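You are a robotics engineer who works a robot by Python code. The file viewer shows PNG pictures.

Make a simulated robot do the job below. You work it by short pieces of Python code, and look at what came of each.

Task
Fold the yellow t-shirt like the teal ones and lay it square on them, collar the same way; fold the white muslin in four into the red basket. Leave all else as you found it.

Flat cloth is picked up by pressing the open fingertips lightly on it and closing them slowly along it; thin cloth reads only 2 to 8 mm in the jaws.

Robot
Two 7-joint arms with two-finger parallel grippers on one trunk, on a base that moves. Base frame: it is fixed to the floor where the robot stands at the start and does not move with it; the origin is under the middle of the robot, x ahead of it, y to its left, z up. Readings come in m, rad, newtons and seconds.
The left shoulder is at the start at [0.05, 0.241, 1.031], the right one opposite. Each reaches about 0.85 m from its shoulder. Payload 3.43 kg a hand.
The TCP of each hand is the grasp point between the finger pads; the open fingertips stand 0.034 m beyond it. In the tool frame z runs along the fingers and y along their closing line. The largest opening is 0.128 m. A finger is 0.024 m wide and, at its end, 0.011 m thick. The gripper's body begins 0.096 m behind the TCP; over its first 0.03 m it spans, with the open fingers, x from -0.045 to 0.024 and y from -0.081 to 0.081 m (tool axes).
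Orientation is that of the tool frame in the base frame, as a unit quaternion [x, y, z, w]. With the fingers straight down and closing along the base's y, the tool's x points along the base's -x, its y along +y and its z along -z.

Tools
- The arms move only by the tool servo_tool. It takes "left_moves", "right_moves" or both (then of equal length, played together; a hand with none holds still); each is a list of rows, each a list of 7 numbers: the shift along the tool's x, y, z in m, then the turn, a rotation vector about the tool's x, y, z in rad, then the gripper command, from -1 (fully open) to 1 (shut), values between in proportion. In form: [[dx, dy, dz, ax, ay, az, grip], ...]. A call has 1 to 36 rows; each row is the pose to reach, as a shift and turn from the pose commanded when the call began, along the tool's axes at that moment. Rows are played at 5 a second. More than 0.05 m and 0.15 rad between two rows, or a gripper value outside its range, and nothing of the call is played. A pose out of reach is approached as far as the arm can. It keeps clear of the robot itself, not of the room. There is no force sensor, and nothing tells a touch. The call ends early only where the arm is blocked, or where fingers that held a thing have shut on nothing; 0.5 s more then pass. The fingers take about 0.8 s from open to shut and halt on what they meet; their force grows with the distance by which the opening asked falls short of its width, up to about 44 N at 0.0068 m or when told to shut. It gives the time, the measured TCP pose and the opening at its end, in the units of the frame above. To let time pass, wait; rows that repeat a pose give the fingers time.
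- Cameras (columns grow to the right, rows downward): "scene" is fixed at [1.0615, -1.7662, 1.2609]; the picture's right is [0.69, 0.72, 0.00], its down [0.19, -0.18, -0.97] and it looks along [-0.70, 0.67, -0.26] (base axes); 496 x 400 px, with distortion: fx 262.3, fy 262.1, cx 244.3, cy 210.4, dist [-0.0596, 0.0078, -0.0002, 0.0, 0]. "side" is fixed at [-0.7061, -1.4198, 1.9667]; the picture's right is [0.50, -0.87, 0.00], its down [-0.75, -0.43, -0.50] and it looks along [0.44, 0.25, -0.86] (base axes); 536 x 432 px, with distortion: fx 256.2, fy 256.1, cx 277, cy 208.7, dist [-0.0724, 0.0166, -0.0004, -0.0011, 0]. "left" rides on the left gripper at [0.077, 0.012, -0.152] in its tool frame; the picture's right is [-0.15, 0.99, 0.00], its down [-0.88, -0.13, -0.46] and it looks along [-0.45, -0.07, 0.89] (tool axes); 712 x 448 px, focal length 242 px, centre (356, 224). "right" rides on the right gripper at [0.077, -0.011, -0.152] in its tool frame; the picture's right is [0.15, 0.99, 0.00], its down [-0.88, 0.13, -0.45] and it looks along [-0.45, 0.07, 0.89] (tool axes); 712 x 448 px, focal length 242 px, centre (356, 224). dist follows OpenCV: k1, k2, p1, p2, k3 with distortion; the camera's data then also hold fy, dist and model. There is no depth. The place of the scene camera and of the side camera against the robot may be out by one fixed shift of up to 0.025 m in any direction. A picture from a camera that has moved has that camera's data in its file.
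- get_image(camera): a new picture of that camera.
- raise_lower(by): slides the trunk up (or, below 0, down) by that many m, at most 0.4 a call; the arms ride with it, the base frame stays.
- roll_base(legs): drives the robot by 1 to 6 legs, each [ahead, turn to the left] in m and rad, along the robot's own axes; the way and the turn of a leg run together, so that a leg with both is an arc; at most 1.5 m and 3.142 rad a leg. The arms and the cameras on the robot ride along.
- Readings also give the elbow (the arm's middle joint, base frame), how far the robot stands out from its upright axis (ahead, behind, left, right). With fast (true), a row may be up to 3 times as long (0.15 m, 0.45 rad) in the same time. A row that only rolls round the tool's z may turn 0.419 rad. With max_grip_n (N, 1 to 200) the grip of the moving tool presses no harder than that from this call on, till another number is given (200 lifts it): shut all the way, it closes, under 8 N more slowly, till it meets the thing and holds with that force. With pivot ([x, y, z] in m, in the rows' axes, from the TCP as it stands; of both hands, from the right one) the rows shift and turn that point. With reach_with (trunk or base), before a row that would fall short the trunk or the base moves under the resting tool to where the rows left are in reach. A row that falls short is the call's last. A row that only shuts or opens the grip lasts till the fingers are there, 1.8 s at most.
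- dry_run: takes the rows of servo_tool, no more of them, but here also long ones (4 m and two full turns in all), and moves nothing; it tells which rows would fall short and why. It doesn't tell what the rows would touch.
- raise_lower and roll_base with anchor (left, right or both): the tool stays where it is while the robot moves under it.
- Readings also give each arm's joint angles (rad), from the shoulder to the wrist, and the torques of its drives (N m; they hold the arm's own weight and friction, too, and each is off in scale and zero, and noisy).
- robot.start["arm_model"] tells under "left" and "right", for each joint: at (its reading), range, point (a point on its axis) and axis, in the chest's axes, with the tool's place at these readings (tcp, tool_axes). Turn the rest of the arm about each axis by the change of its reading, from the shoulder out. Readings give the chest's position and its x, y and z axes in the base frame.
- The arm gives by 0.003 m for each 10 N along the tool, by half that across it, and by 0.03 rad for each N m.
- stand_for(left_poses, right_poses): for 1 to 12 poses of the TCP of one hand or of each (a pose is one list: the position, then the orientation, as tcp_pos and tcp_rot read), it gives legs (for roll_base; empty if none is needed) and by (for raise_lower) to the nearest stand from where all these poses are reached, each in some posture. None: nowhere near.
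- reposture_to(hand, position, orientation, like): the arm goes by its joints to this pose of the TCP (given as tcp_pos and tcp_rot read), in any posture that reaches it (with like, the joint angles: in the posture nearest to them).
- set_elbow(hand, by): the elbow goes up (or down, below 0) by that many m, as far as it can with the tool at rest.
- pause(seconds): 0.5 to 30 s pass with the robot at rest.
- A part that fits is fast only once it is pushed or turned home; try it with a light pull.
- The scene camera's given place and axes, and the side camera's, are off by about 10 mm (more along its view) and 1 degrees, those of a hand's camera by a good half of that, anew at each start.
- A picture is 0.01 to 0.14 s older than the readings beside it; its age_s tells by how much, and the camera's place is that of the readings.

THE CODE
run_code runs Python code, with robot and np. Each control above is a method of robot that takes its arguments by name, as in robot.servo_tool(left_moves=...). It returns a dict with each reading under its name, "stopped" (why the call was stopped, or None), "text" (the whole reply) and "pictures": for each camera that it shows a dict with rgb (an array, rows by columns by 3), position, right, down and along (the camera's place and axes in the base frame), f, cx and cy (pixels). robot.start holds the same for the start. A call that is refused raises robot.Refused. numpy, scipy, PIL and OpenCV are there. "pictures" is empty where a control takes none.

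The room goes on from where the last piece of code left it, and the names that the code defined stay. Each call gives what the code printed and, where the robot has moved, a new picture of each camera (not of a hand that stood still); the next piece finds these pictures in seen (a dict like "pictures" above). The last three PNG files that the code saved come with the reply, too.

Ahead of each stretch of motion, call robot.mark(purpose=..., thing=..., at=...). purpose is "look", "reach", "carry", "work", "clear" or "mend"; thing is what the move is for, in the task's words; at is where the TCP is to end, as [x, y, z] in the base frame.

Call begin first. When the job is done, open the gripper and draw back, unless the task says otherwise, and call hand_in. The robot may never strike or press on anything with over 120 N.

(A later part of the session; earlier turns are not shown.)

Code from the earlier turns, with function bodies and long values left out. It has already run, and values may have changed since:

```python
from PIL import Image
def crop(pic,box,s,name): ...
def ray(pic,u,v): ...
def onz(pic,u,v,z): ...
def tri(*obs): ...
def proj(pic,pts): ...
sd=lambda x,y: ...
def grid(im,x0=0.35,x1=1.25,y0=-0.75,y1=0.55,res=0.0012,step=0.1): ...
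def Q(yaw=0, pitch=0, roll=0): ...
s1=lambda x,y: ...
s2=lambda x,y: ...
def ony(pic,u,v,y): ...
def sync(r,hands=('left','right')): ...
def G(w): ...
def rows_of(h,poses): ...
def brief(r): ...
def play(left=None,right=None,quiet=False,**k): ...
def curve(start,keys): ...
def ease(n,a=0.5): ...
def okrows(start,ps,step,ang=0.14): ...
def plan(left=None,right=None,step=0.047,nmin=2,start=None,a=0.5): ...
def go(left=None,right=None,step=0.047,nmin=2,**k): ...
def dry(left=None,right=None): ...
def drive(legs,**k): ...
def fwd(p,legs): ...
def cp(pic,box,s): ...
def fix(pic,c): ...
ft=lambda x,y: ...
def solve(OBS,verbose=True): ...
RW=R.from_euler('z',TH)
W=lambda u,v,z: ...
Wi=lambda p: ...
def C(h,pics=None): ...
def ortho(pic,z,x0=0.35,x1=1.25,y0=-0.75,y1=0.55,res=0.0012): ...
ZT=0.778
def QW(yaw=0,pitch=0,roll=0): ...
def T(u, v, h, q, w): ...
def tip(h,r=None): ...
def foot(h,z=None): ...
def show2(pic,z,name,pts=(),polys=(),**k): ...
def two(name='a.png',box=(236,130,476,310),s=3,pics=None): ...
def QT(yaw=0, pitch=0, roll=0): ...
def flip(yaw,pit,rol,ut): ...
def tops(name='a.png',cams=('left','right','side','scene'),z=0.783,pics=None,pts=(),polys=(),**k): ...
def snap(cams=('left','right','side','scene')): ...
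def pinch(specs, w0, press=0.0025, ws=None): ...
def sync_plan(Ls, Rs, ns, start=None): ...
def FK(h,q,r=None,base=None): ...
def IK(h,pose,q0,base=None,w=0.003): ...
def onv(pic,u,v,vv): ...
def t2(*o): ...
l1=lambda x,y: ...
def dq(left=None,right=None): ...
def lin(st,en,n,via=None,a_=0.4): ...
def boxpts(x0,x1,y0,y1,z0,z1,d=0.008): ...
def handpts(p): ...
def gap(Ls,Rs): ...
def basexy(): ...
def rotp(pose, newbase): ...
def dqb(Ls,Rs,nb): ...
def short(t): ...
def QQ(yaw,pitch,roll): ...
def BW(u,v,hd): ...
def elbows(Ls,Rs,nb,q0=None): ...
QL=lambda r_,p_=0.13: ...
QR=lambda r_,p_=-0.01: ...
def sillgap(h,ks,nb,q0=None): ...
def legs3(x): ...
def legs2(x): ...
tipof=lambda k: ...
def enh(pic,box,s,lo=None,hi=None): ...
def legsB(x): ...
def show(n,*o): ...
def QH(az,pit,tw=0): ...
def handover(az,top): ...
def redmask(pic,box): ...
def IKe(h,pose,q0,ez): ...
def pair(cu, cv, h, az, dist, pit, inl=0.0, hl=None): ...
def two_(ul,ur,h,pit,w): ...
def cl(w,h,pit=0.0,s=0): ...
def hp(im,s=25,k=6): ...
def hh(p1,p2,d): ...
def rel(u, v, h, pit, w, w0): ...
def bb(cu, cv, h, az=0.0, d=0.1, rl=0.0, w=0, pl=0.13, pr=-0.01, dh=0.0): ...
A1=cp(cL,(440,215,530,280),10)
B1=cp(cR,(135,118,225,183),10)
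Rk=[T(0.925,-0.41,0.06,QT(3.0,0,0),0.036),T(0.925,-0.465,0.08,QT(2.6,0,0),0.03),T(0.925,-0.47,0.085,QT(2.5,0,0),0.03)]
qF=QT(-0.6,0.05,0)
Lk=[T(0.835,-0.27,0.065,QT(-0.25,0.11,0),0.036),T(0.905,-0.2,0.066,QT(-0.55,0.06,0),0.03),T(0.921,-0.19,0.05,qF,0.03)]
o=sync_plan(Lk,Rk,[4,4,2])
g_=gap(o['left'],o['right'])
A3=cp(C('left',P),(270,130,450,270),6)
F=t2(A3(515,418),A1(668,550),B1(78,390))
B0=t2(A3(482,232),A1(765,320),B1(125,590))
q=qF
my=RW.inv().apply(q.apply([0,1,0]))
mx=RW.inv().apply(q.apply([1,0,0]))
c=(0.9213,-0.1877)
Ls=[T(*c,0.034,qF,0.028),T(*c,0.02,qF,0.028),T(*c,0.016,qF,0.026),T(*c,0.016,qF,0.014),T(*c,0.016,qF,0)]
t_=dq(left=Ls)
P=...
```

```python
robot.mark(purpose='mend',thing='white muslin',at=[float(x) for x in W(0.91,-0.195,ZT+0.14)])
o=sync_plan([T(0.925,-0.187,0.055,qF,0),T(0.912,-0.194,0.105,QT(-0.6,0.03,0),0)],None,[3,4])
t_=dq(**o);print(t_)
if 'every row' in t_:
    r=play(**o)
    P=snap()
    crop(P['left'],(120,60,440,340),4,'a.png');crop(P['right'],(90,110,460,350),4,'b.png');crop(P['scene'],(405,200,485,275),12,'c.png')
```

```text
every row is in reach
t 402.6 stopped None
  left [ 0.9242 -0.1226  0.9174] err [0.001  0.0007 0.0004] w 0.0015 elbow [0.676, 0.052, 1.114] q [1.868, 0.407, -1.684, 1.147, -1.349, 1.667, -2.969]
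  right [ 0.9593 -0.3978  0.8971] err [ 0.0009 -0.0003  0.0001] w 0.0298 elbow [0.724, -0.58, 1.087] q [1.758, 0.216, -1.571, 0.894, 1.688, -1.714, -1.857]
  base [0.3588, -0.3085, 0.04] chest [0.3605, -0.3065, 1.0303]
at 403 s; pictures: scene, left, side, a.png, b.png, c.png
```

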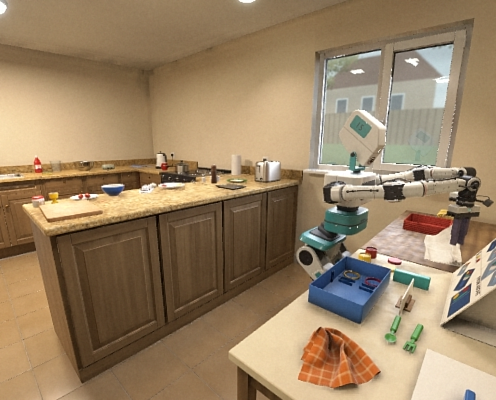

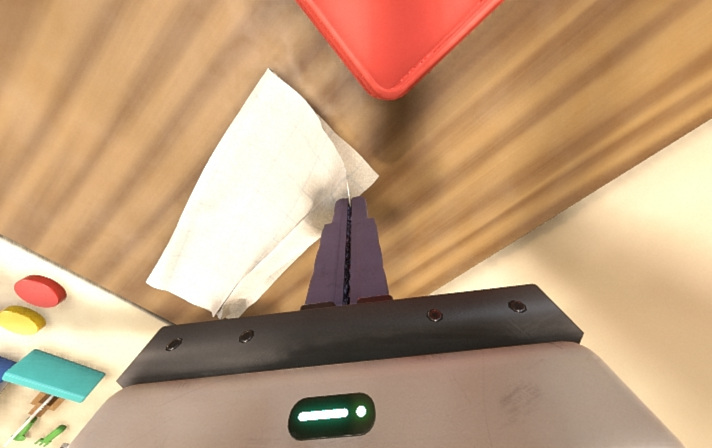

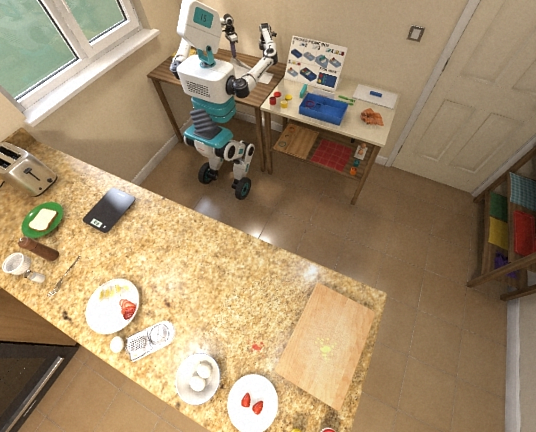

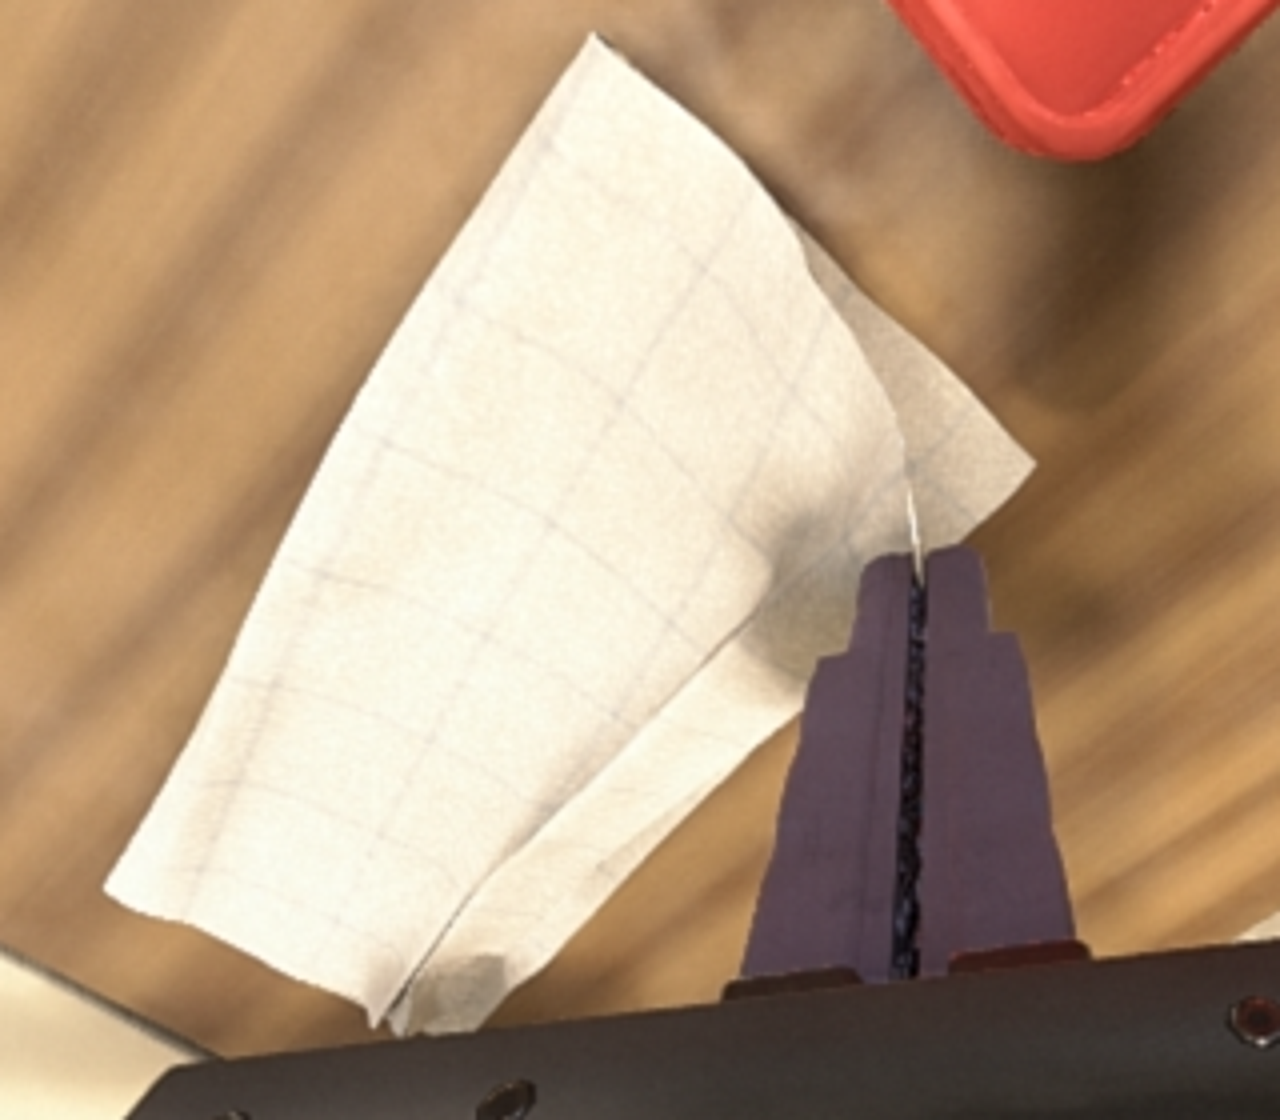

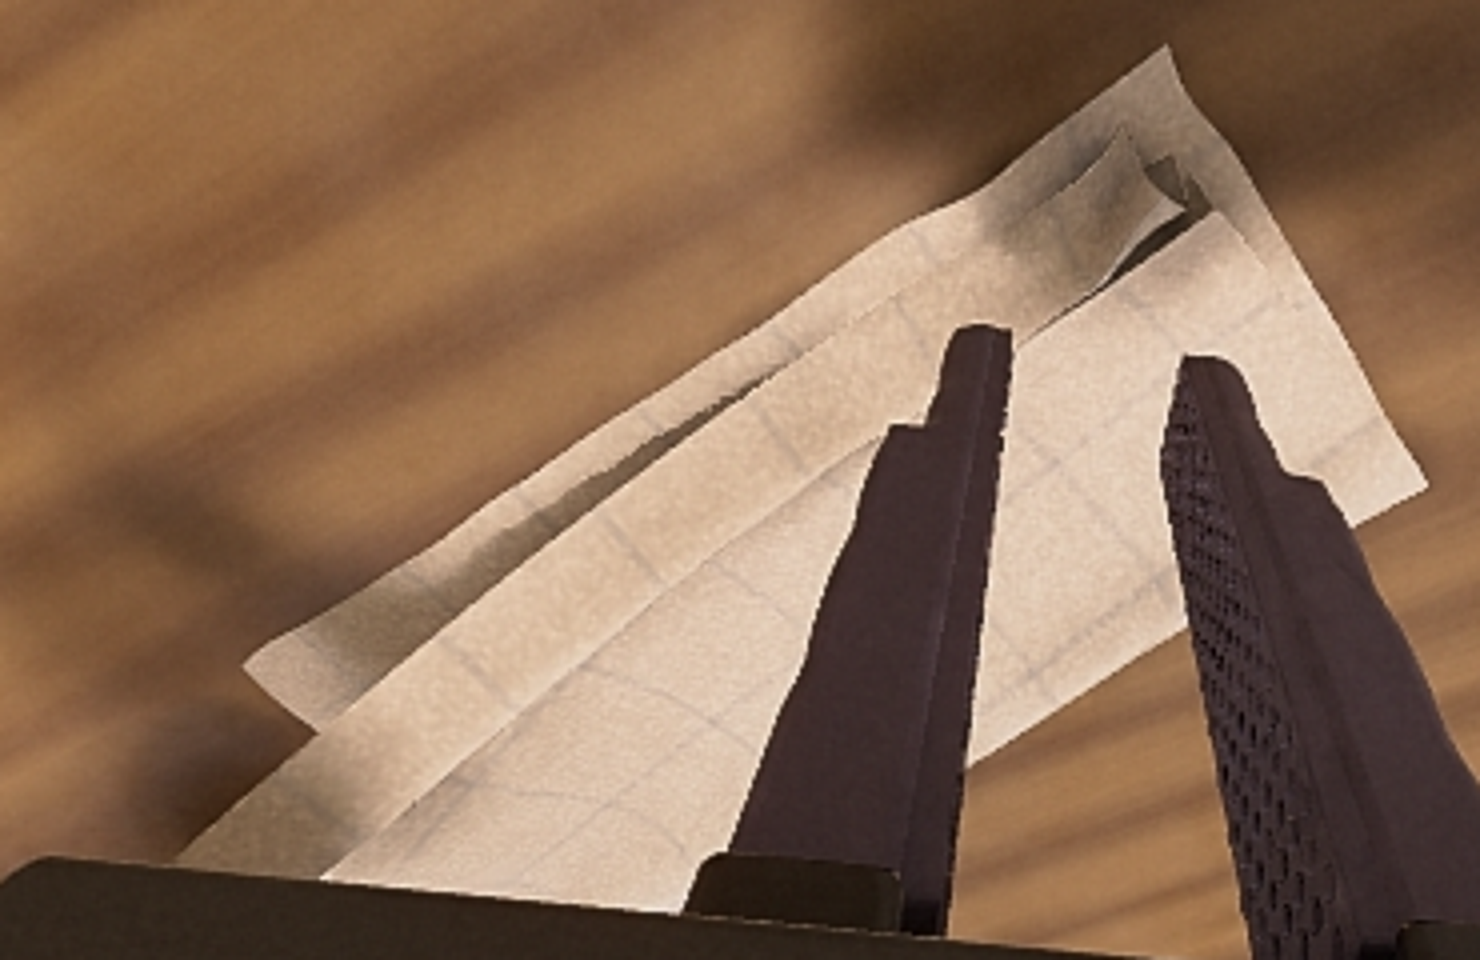

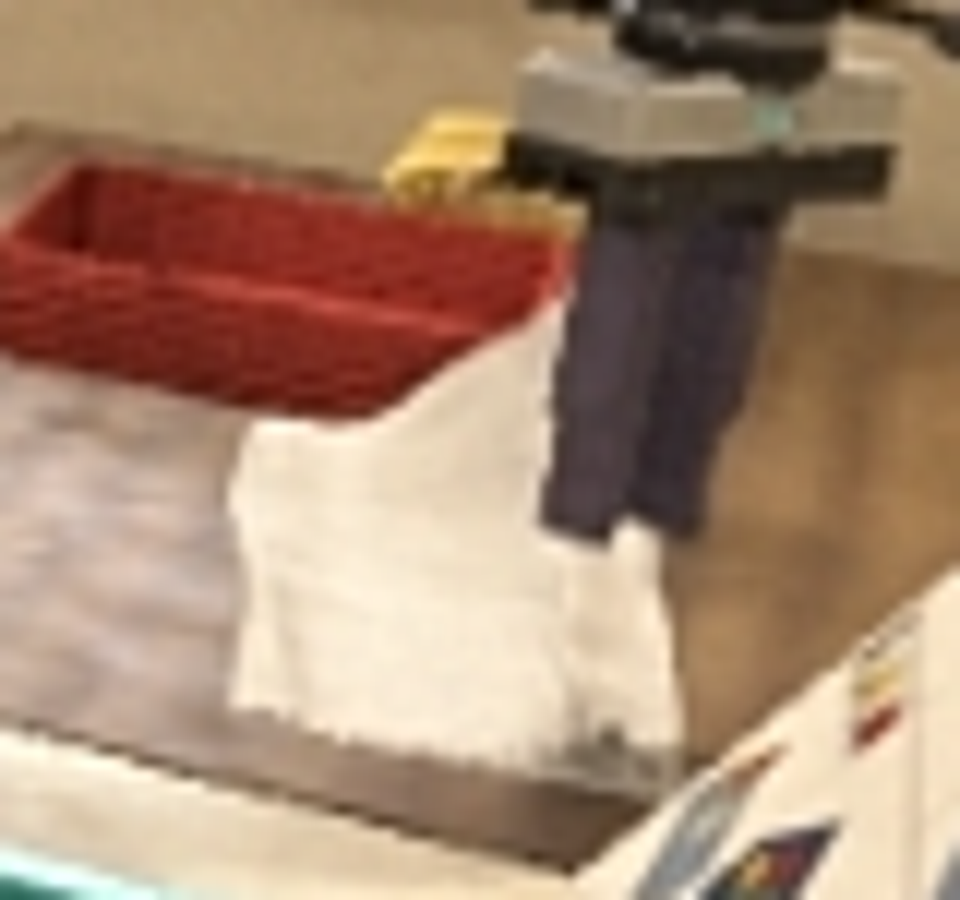

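```python
crop(P['right'],(335,115,425,195),13,'a.png');crop(P['left'],(185,275,265,330),14,'b.png');crop(P['scene'],(435,235,470,270),28,'c.png')
print(Wi(P['left']['position'])-[0,0,ZT],Wi(P['right']['position'])-[0,0,ZT])
```

```text
[ 0.8489 -0.1404  0.2902] [ 0.9938 -0.5077  0.2715]
at 403 s; pictures: a.png, b.png, c.png
```

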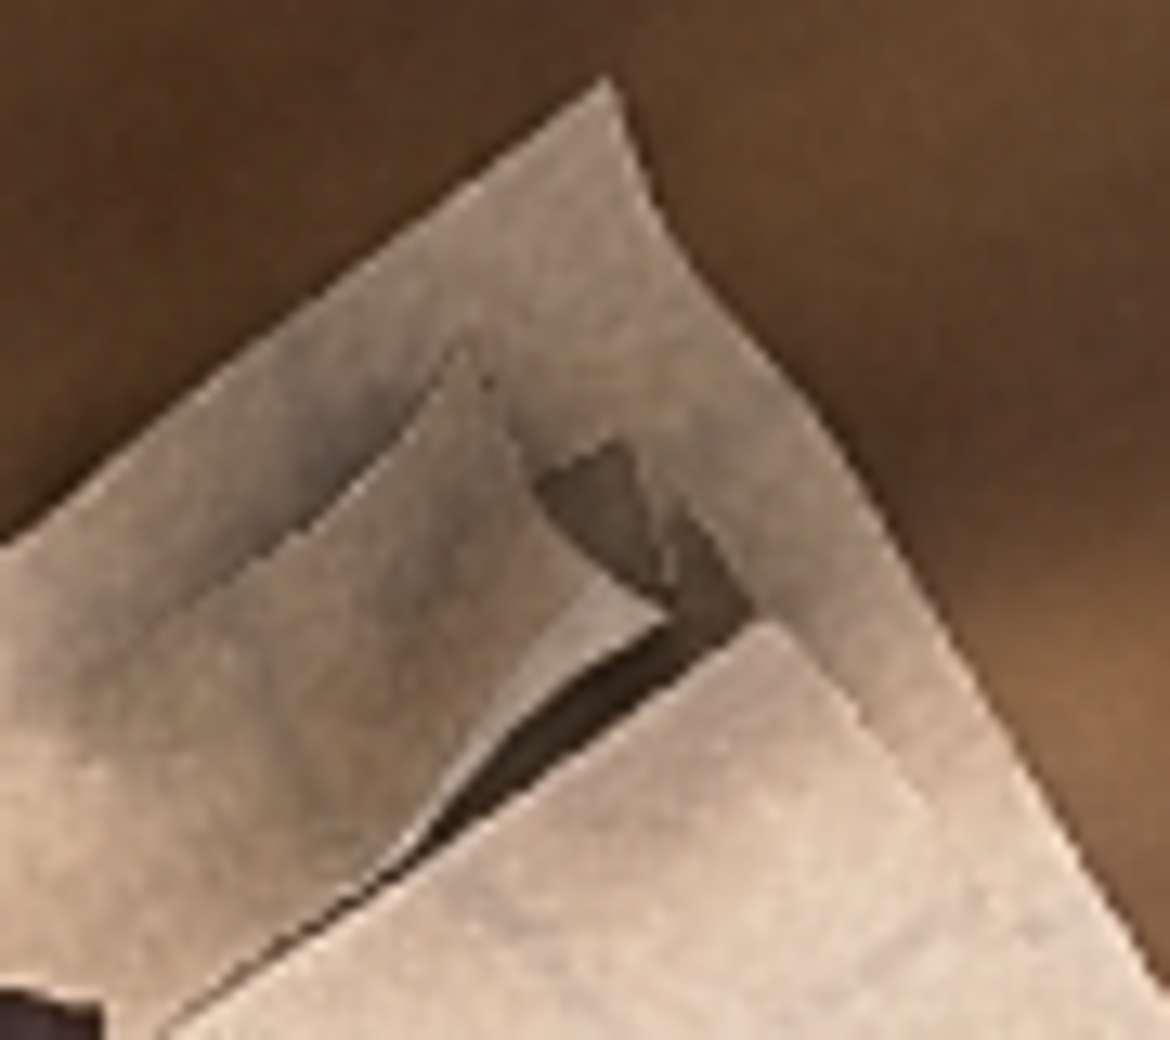

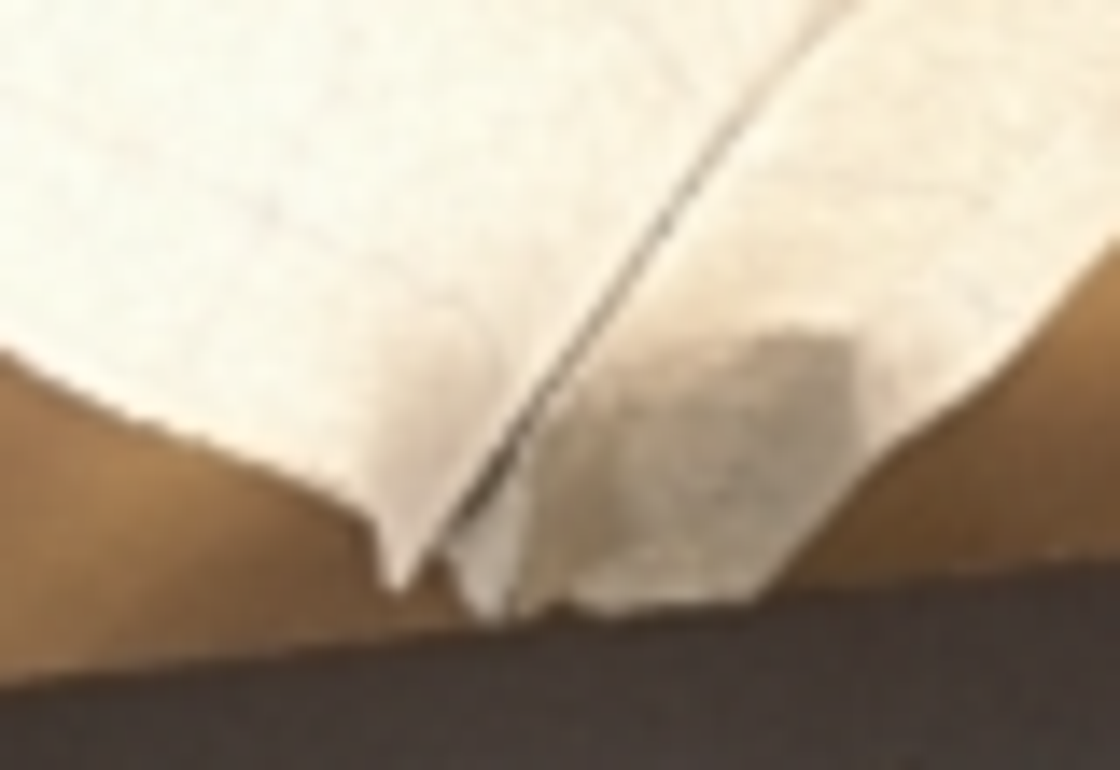

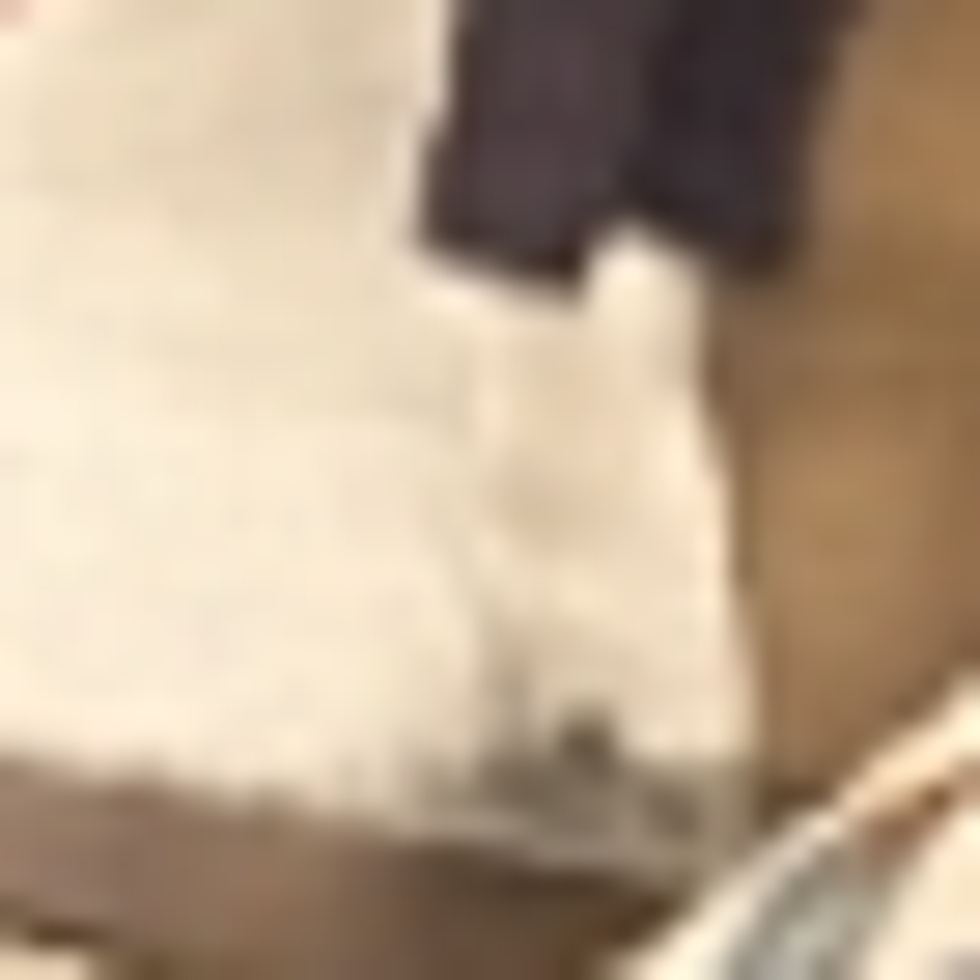

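```python
Br=cp(C('right',P),(335,115,425,195),13);Al=cp(C('left',P),(185,275,265,330),14)
print('tip1',t2(Br(768,620),Al(397,598)));print('B',t2(Br(672,618),Al(495,625)))
for nm,p_ in [('FR',(468,342)),('A',(622,440)),('edge1',(310,530)),('edge2',(90,675)),('crease',(420,840)),('low',(607,78))]:
    print(nm,[np.round(Wi(onz(*Br(*p_),ZT+h))[:2],4) for h in (0.005,0.012,0.02)])
tops('a.png',cams=('right',),pics=P,z=ZT+0.006,x0=0.78,x1=0.98,y0=-0.55,y1=-0.25,res=0.0003)
```

```text
tip1 (array([ 0.9289, -0.5083,  0.0176]), array([0.0008, 0.0008]))
B (array([ 0.9356, -0.5011,  0.0213]), array([0.0033, 0.0033]))
FR [array([ 0.954 , -0.4976]), array([ 0.955 , -0.4977]), array([ 0.9563, -0.4979])]
A [array([ 0.9422, -0.5047]), array([ 0.9436, -0.5046]), array([ 0.9452, -0.5045])]
edge1 [array([ 0.9473, -0.4809]), array([ 0.9486, -0.4814]), array([ 0.95  , -0.4821])]
edge2 [array([ 0.9455, -0.4605]), array([ 0.9469, -0.4617]), array([ 0.9484, -0.463 ])]
crease [array([ 0.9217, -0.4773]), array([ 0.9237, -0.478 ]), array([ 0.926 , -0.4788])]
low [array([ 0.9655, -0.5145]), array([ 0.9663, -0.5141]), array([ 0.9671, -0.5137])]
at 403 s; pictures: a.png
```

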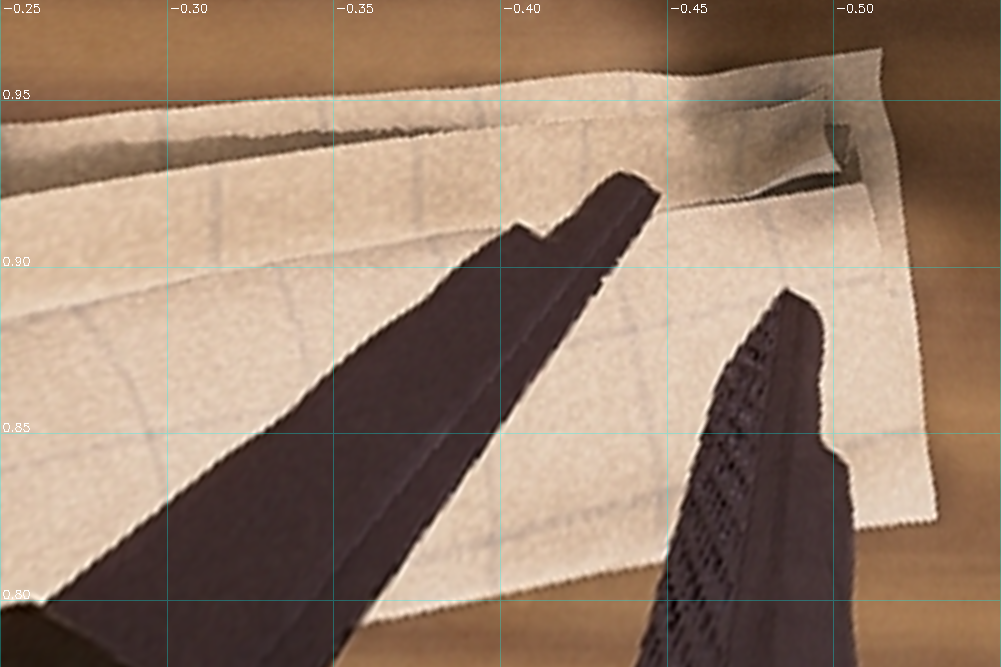

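```python
robot.mark(purpose='mend',thing='white muslin',at=[float(x) for x in W(0.922,-0.489,ZT+0.036)])
az_=0.08
def spread(uf,vf,w,h,pit=0.0,wc=None):
    # far finger's face at (uf,vf); wc = opening that the hand's place is reckoned for
    wc=w if wc is None else wc
    return T(uf-wc/2*np.cos(az_),vf-wc/2*np.sin(az_),h,QT(1.571+az_,pit,0),w)
o=plan(right=[spread(0.9445,-0.488,0.045,0.055),spread(0.9445,-0.488,0.045,0.032)])
t_=dq(**o);print(len(o['right']),t_)
if 'every row' in t_:
    r=play(**o)
    P=snap()
    tops('a.png',cams=('right',),pics=P,z=ZT+0.006,x0=0.84,x1=0.99,y0=-0.54,y1=-0.40,res=0.00018,polys=[foot('right')[:4],foot('right')[4:]])
    crop(P['right'],(290,140,430,260),8,'b.png')
```

```text
9 every row is in reach
t 404.7 stopped None
  left [ 0.9242 -0.1227  0.9171] err [0.001  0.0006 0.0001] w 0.0015 elbow [0.676, 0.052, 1.113] q [1.866, 0.407, -1.684, 1.147, -1.349, 1.665, -2.969]
  right [ 0.9578 -0.4179  0.8438] err [ 0.0008 -0.0005 -0.0002] w 0.0439 elbow [0.723, -0.605, 1.067] q [1.696, 0.3, -1.644, 1.002, 1.689, -1.606, -0.986]
  base [0.3588, -0.3085, 0.04] chest [0.3604, -0.3066, 1.0305]
at 405 s; pictures: scene, right, side, a.png, b.png
```

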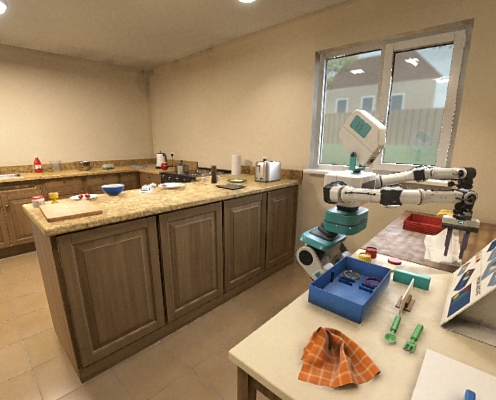

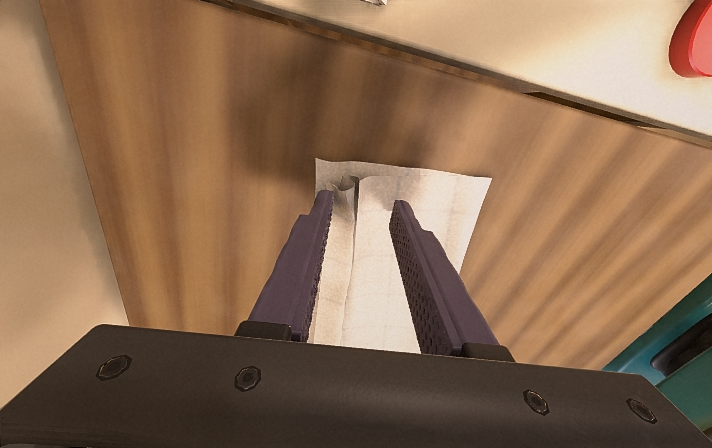

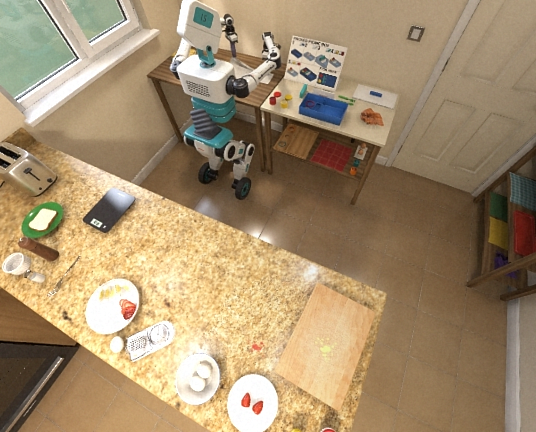

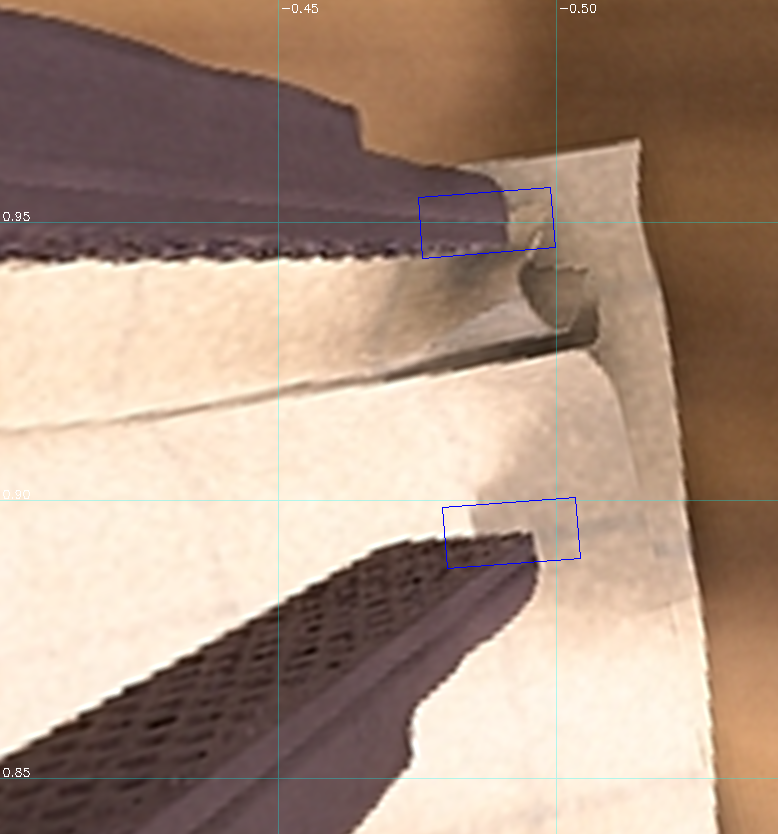

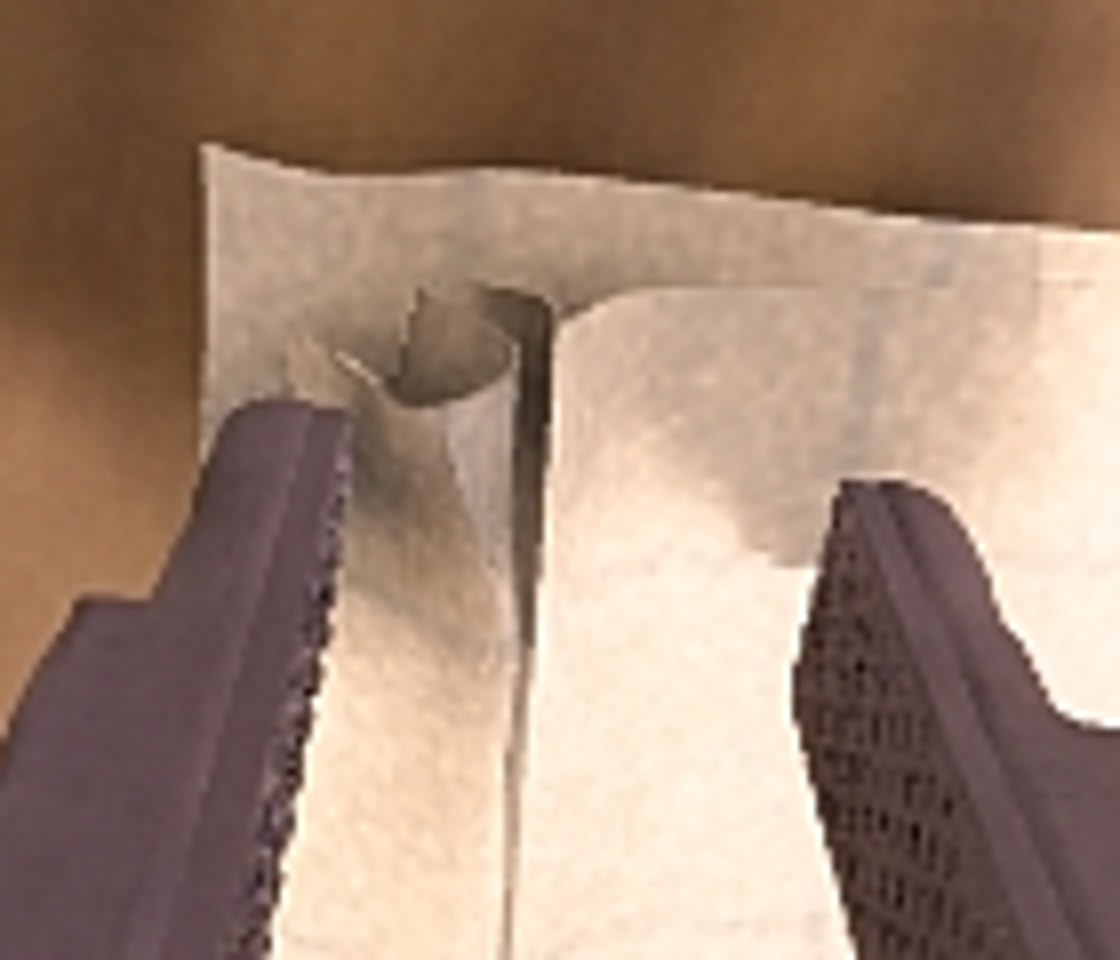

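```python
B4=cp(C('right',P),(290,140,430,260),8)
print(Wi(P['right']['position'])-[0,0,ZT])
for nm,a,b in [('FR',(292,337),(468,342)),('FR2',(305,332),(468,342)),('A',(420,292),(622,440)),('B',(515,352),(672,618)),('B2',(420,405),(672,618)),('tip1',(558,322),(768,620)),('low',(203,143),(607,78))]:
    print(nm,t2(B4(*a),Br(*b)))
Image.fromarray(enh(P['right'],(315,165,375,225),16,70,240)).save('a.png')
```

```text
[ 0.9396 -0.5671  0.2182]
FR (array([ 0.9535, -0.4974,  0.004 ]), array([0.0004, 0.0004]))
FR2 (array([ 0.9527, -0.4972,  0.0003]), array([0.0006, 0.0006]))
A (array([ 0.9416, -0.5046,  0.0029]), array([0.0003, 0.0003]))
B (array([ 0.9305, -0.5028,  0.0114]), array([0.0006, 0.0006]))
B2 (array([ 0.938 , -0.5034,  0.0366]), array([0.0019, 0.0019]))
tip1 (array([ 0.928 , -0.5087,  0.0169]), array([0.0001, 0.0001]))
low (array([ 0.9652, -0.5145,  0.0033]), array([0.0001, 0.0001]))
at 405 s; pictures: a.png
```

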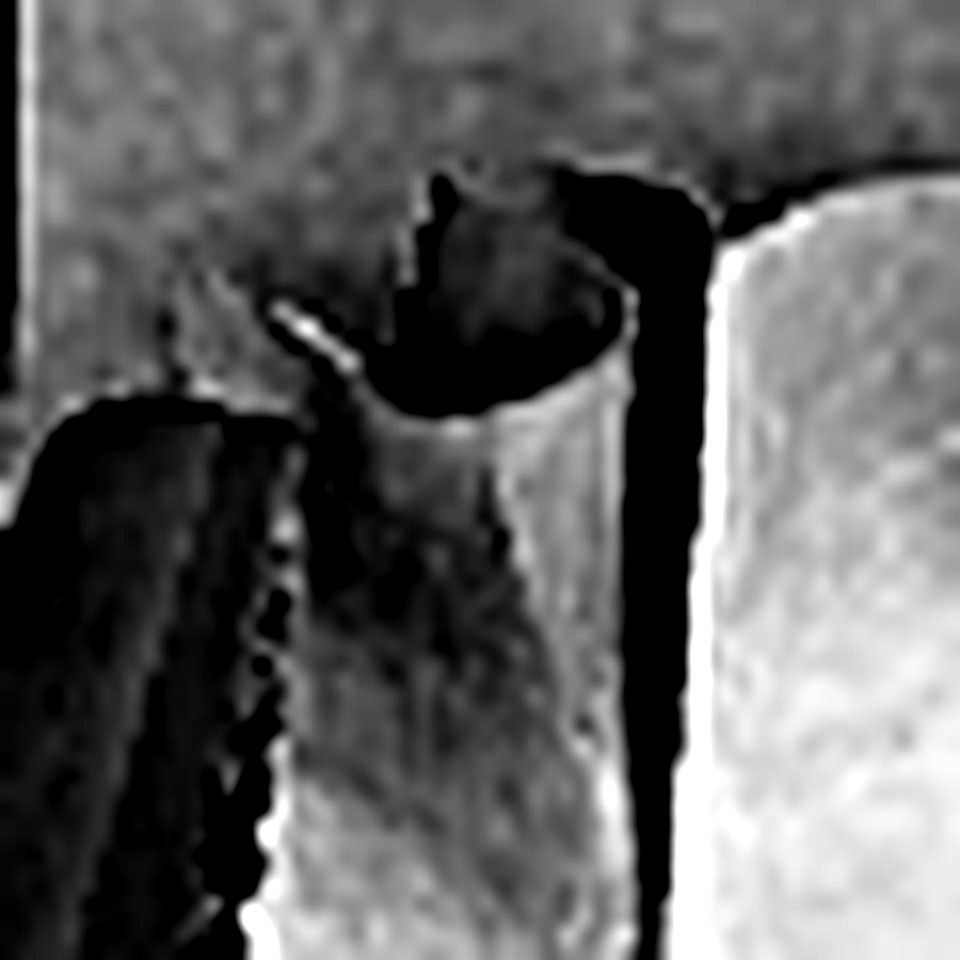

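```python
robot.mark(purpose='mend',thing='white muslin',at=[float(x) for x in W(0.905,-0.491,ZT+0.035)])
uf,vf=0.9445,-0.489
Rs=[spread(uf,vf,0.045,0.016,-0.004),spread(uf,vf,0.045,0.005,-0.004),spread(uf,vf,0.045,0.0012,-0.004),spread(uf,vf,0.045,0.0012,-0.004)]
ws=[0.052,0.06,0.068,0.076,0.08,0.08];wp=0.045
for w in ws:
    Rs.append(spread(uf,vf,w,0.0012,-0.004,wc=0.25*w+0.75*wp));wp=w
t_=dq(right=Rs);print(t_)
if 'every row' in t_:
    r=play(right=Rs);print(tip('right'))
    P=snap()
    tops('a.png',cams=('right',),pics=P,z=ZT+0.006,x0=0.76,x1=0.99,y0=-0.55,y1=-0.35,res=0.00025,polys=[foot('right')[:4],foot('right')[4:]])
    crop(P['right'],(260,150,540,290),5,'b.png');crop(P['left'],(120,60,440,340),3,'c.png')
```

```text
every row is in reach
t 407.2 stopped None
  left [ 0.924  -0.1227  0.9172] err [0.0008 0.0006 0.0002] w 0.0015 elbow [0.676, 0.052, 1.113] q [1.868, 0.407, -1.682, 1.145, -1.347, 1.669, -2.971]
  right [ 0.9416 -0.4212  0.8157] err [ 0.0017 -0.0001  0.0025] w 0.0804 elbow [0.72, -0.623, 1.058] q [1.674, 0.358, -1.684, 1.127, 1.691, -1.545, -0.923]
  base [0.3588, -0.3085, 0.04] chest [0.3602, -0.3065, 1.0292]
[ 0.9064 -0.4924  0.0037]
at 407 s; pictures: scene, right, side, a.png, b.png, c.png
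```

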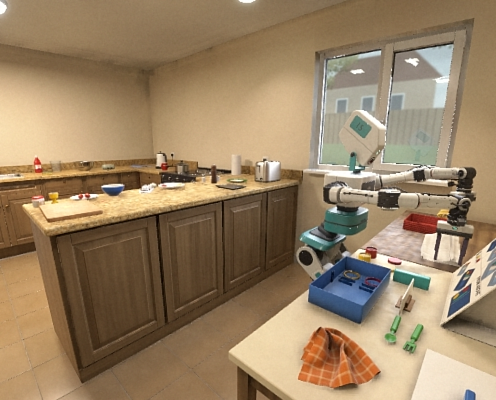

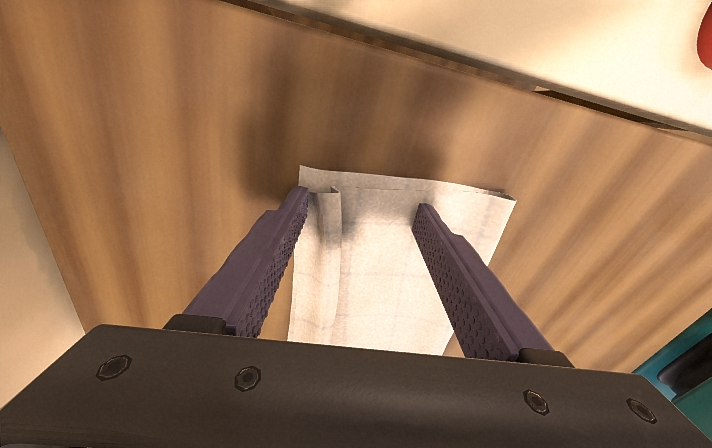

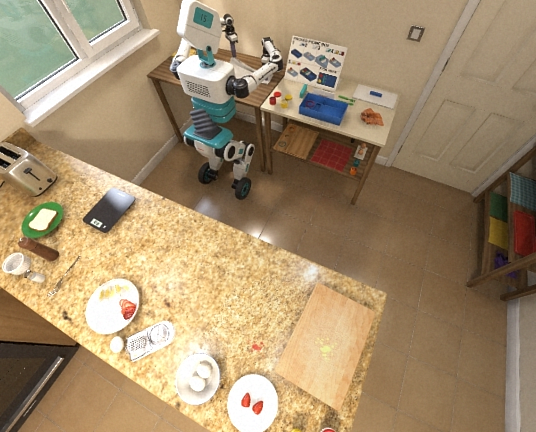

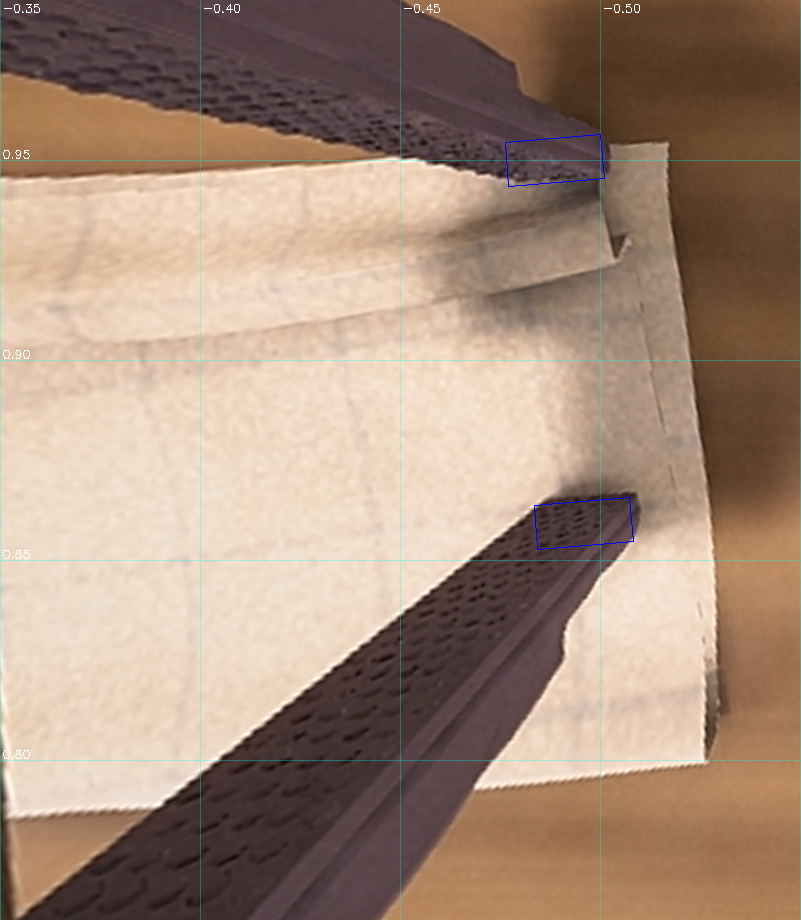

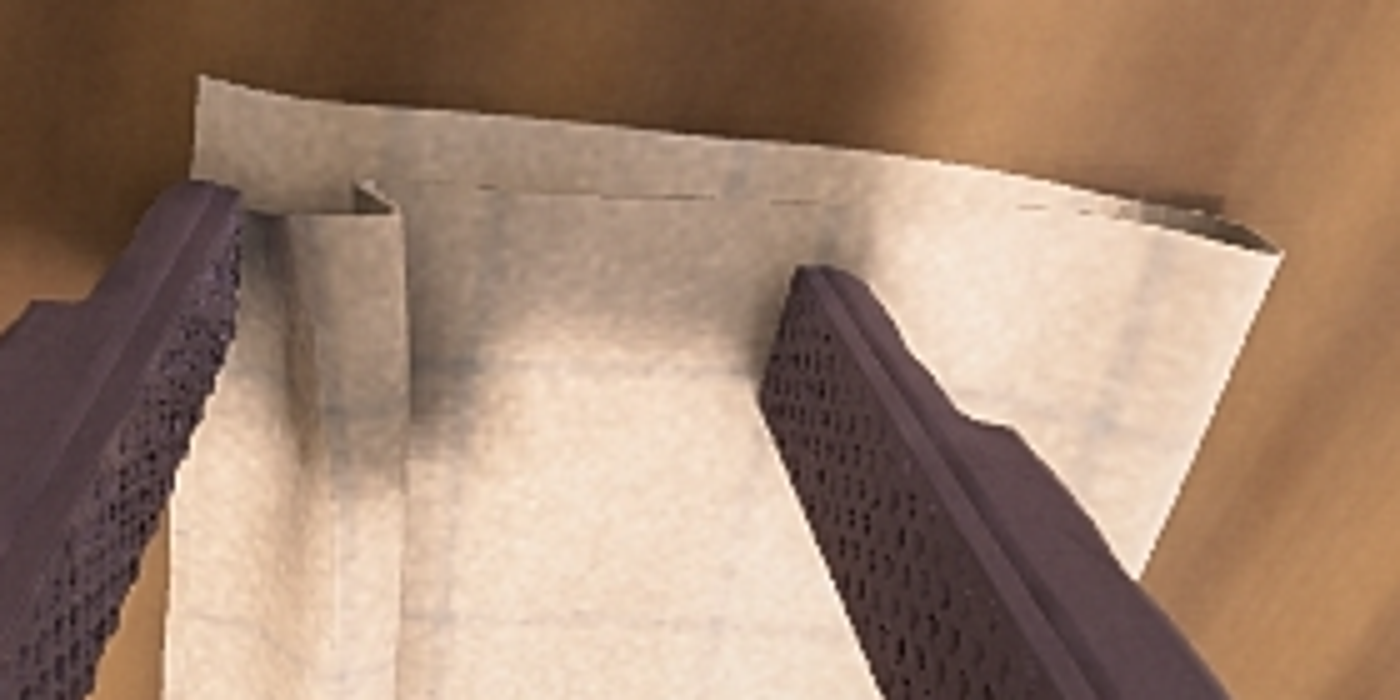

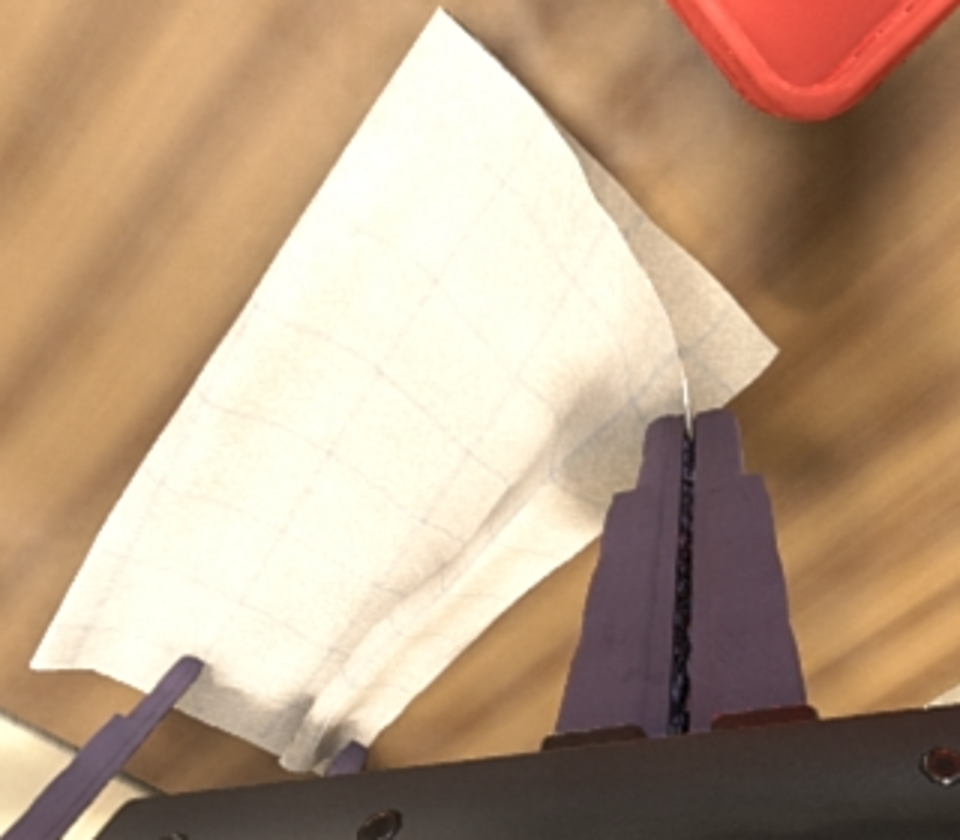

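```python
Rs=[];wp=0.08
for w in [0.087,0.094,0.101,0.108,0.108]:
    Rs.append(spread(uf,vf,w,0.0012,-0.008,wc=0.25*w+0.75*wp));wp=w
t_=dq(right=Rs);print(t_)
if 'every row' in t_:
    r=play(right=Rs);print(tip('right'))
    P=snap()
    tops('a.png',cams=('right','left'),pics=P,z=ZT+0.006,x0=0.75,x1=0.99,y0=-0.55,y1=-0.15,res=0.0005,polys=[foot('right')[:4],foot('right')[4:]])
    crop(P['right'],(250,150,550,350),5,'b.png');crop(P['left'],(120,50,440,340),3,'c.png')
```

```text
every row is in reach
t 408.5 stopped None
  left [ 0.924  -0.1227  0.9171] err [0.0008 0.0006 0.0001] w 0.0015 elbow [0.676, 0.052, 1.113] q [1.868, 0.407, -1.682, 1.145, -1.347, 1.669, -2.971]
  right [ 0.9277 -0.4235  0.8156] err [ 0.0014 -0.0002  0.0024] w 0.1081 elbow [0.716, -0.636, 1.058] q [1.677, 0.401, -1.681, 1.222, 1.686, -1.543, -0.871]
  base [0.3588, -0.3085, 0.04] chest [0.3602, -0.3065, 1.0292]
[ 0.8923 -0.4936  0.0036]
at 409 s; pictures: scene, right, side, a.png, b.png, c.png
```

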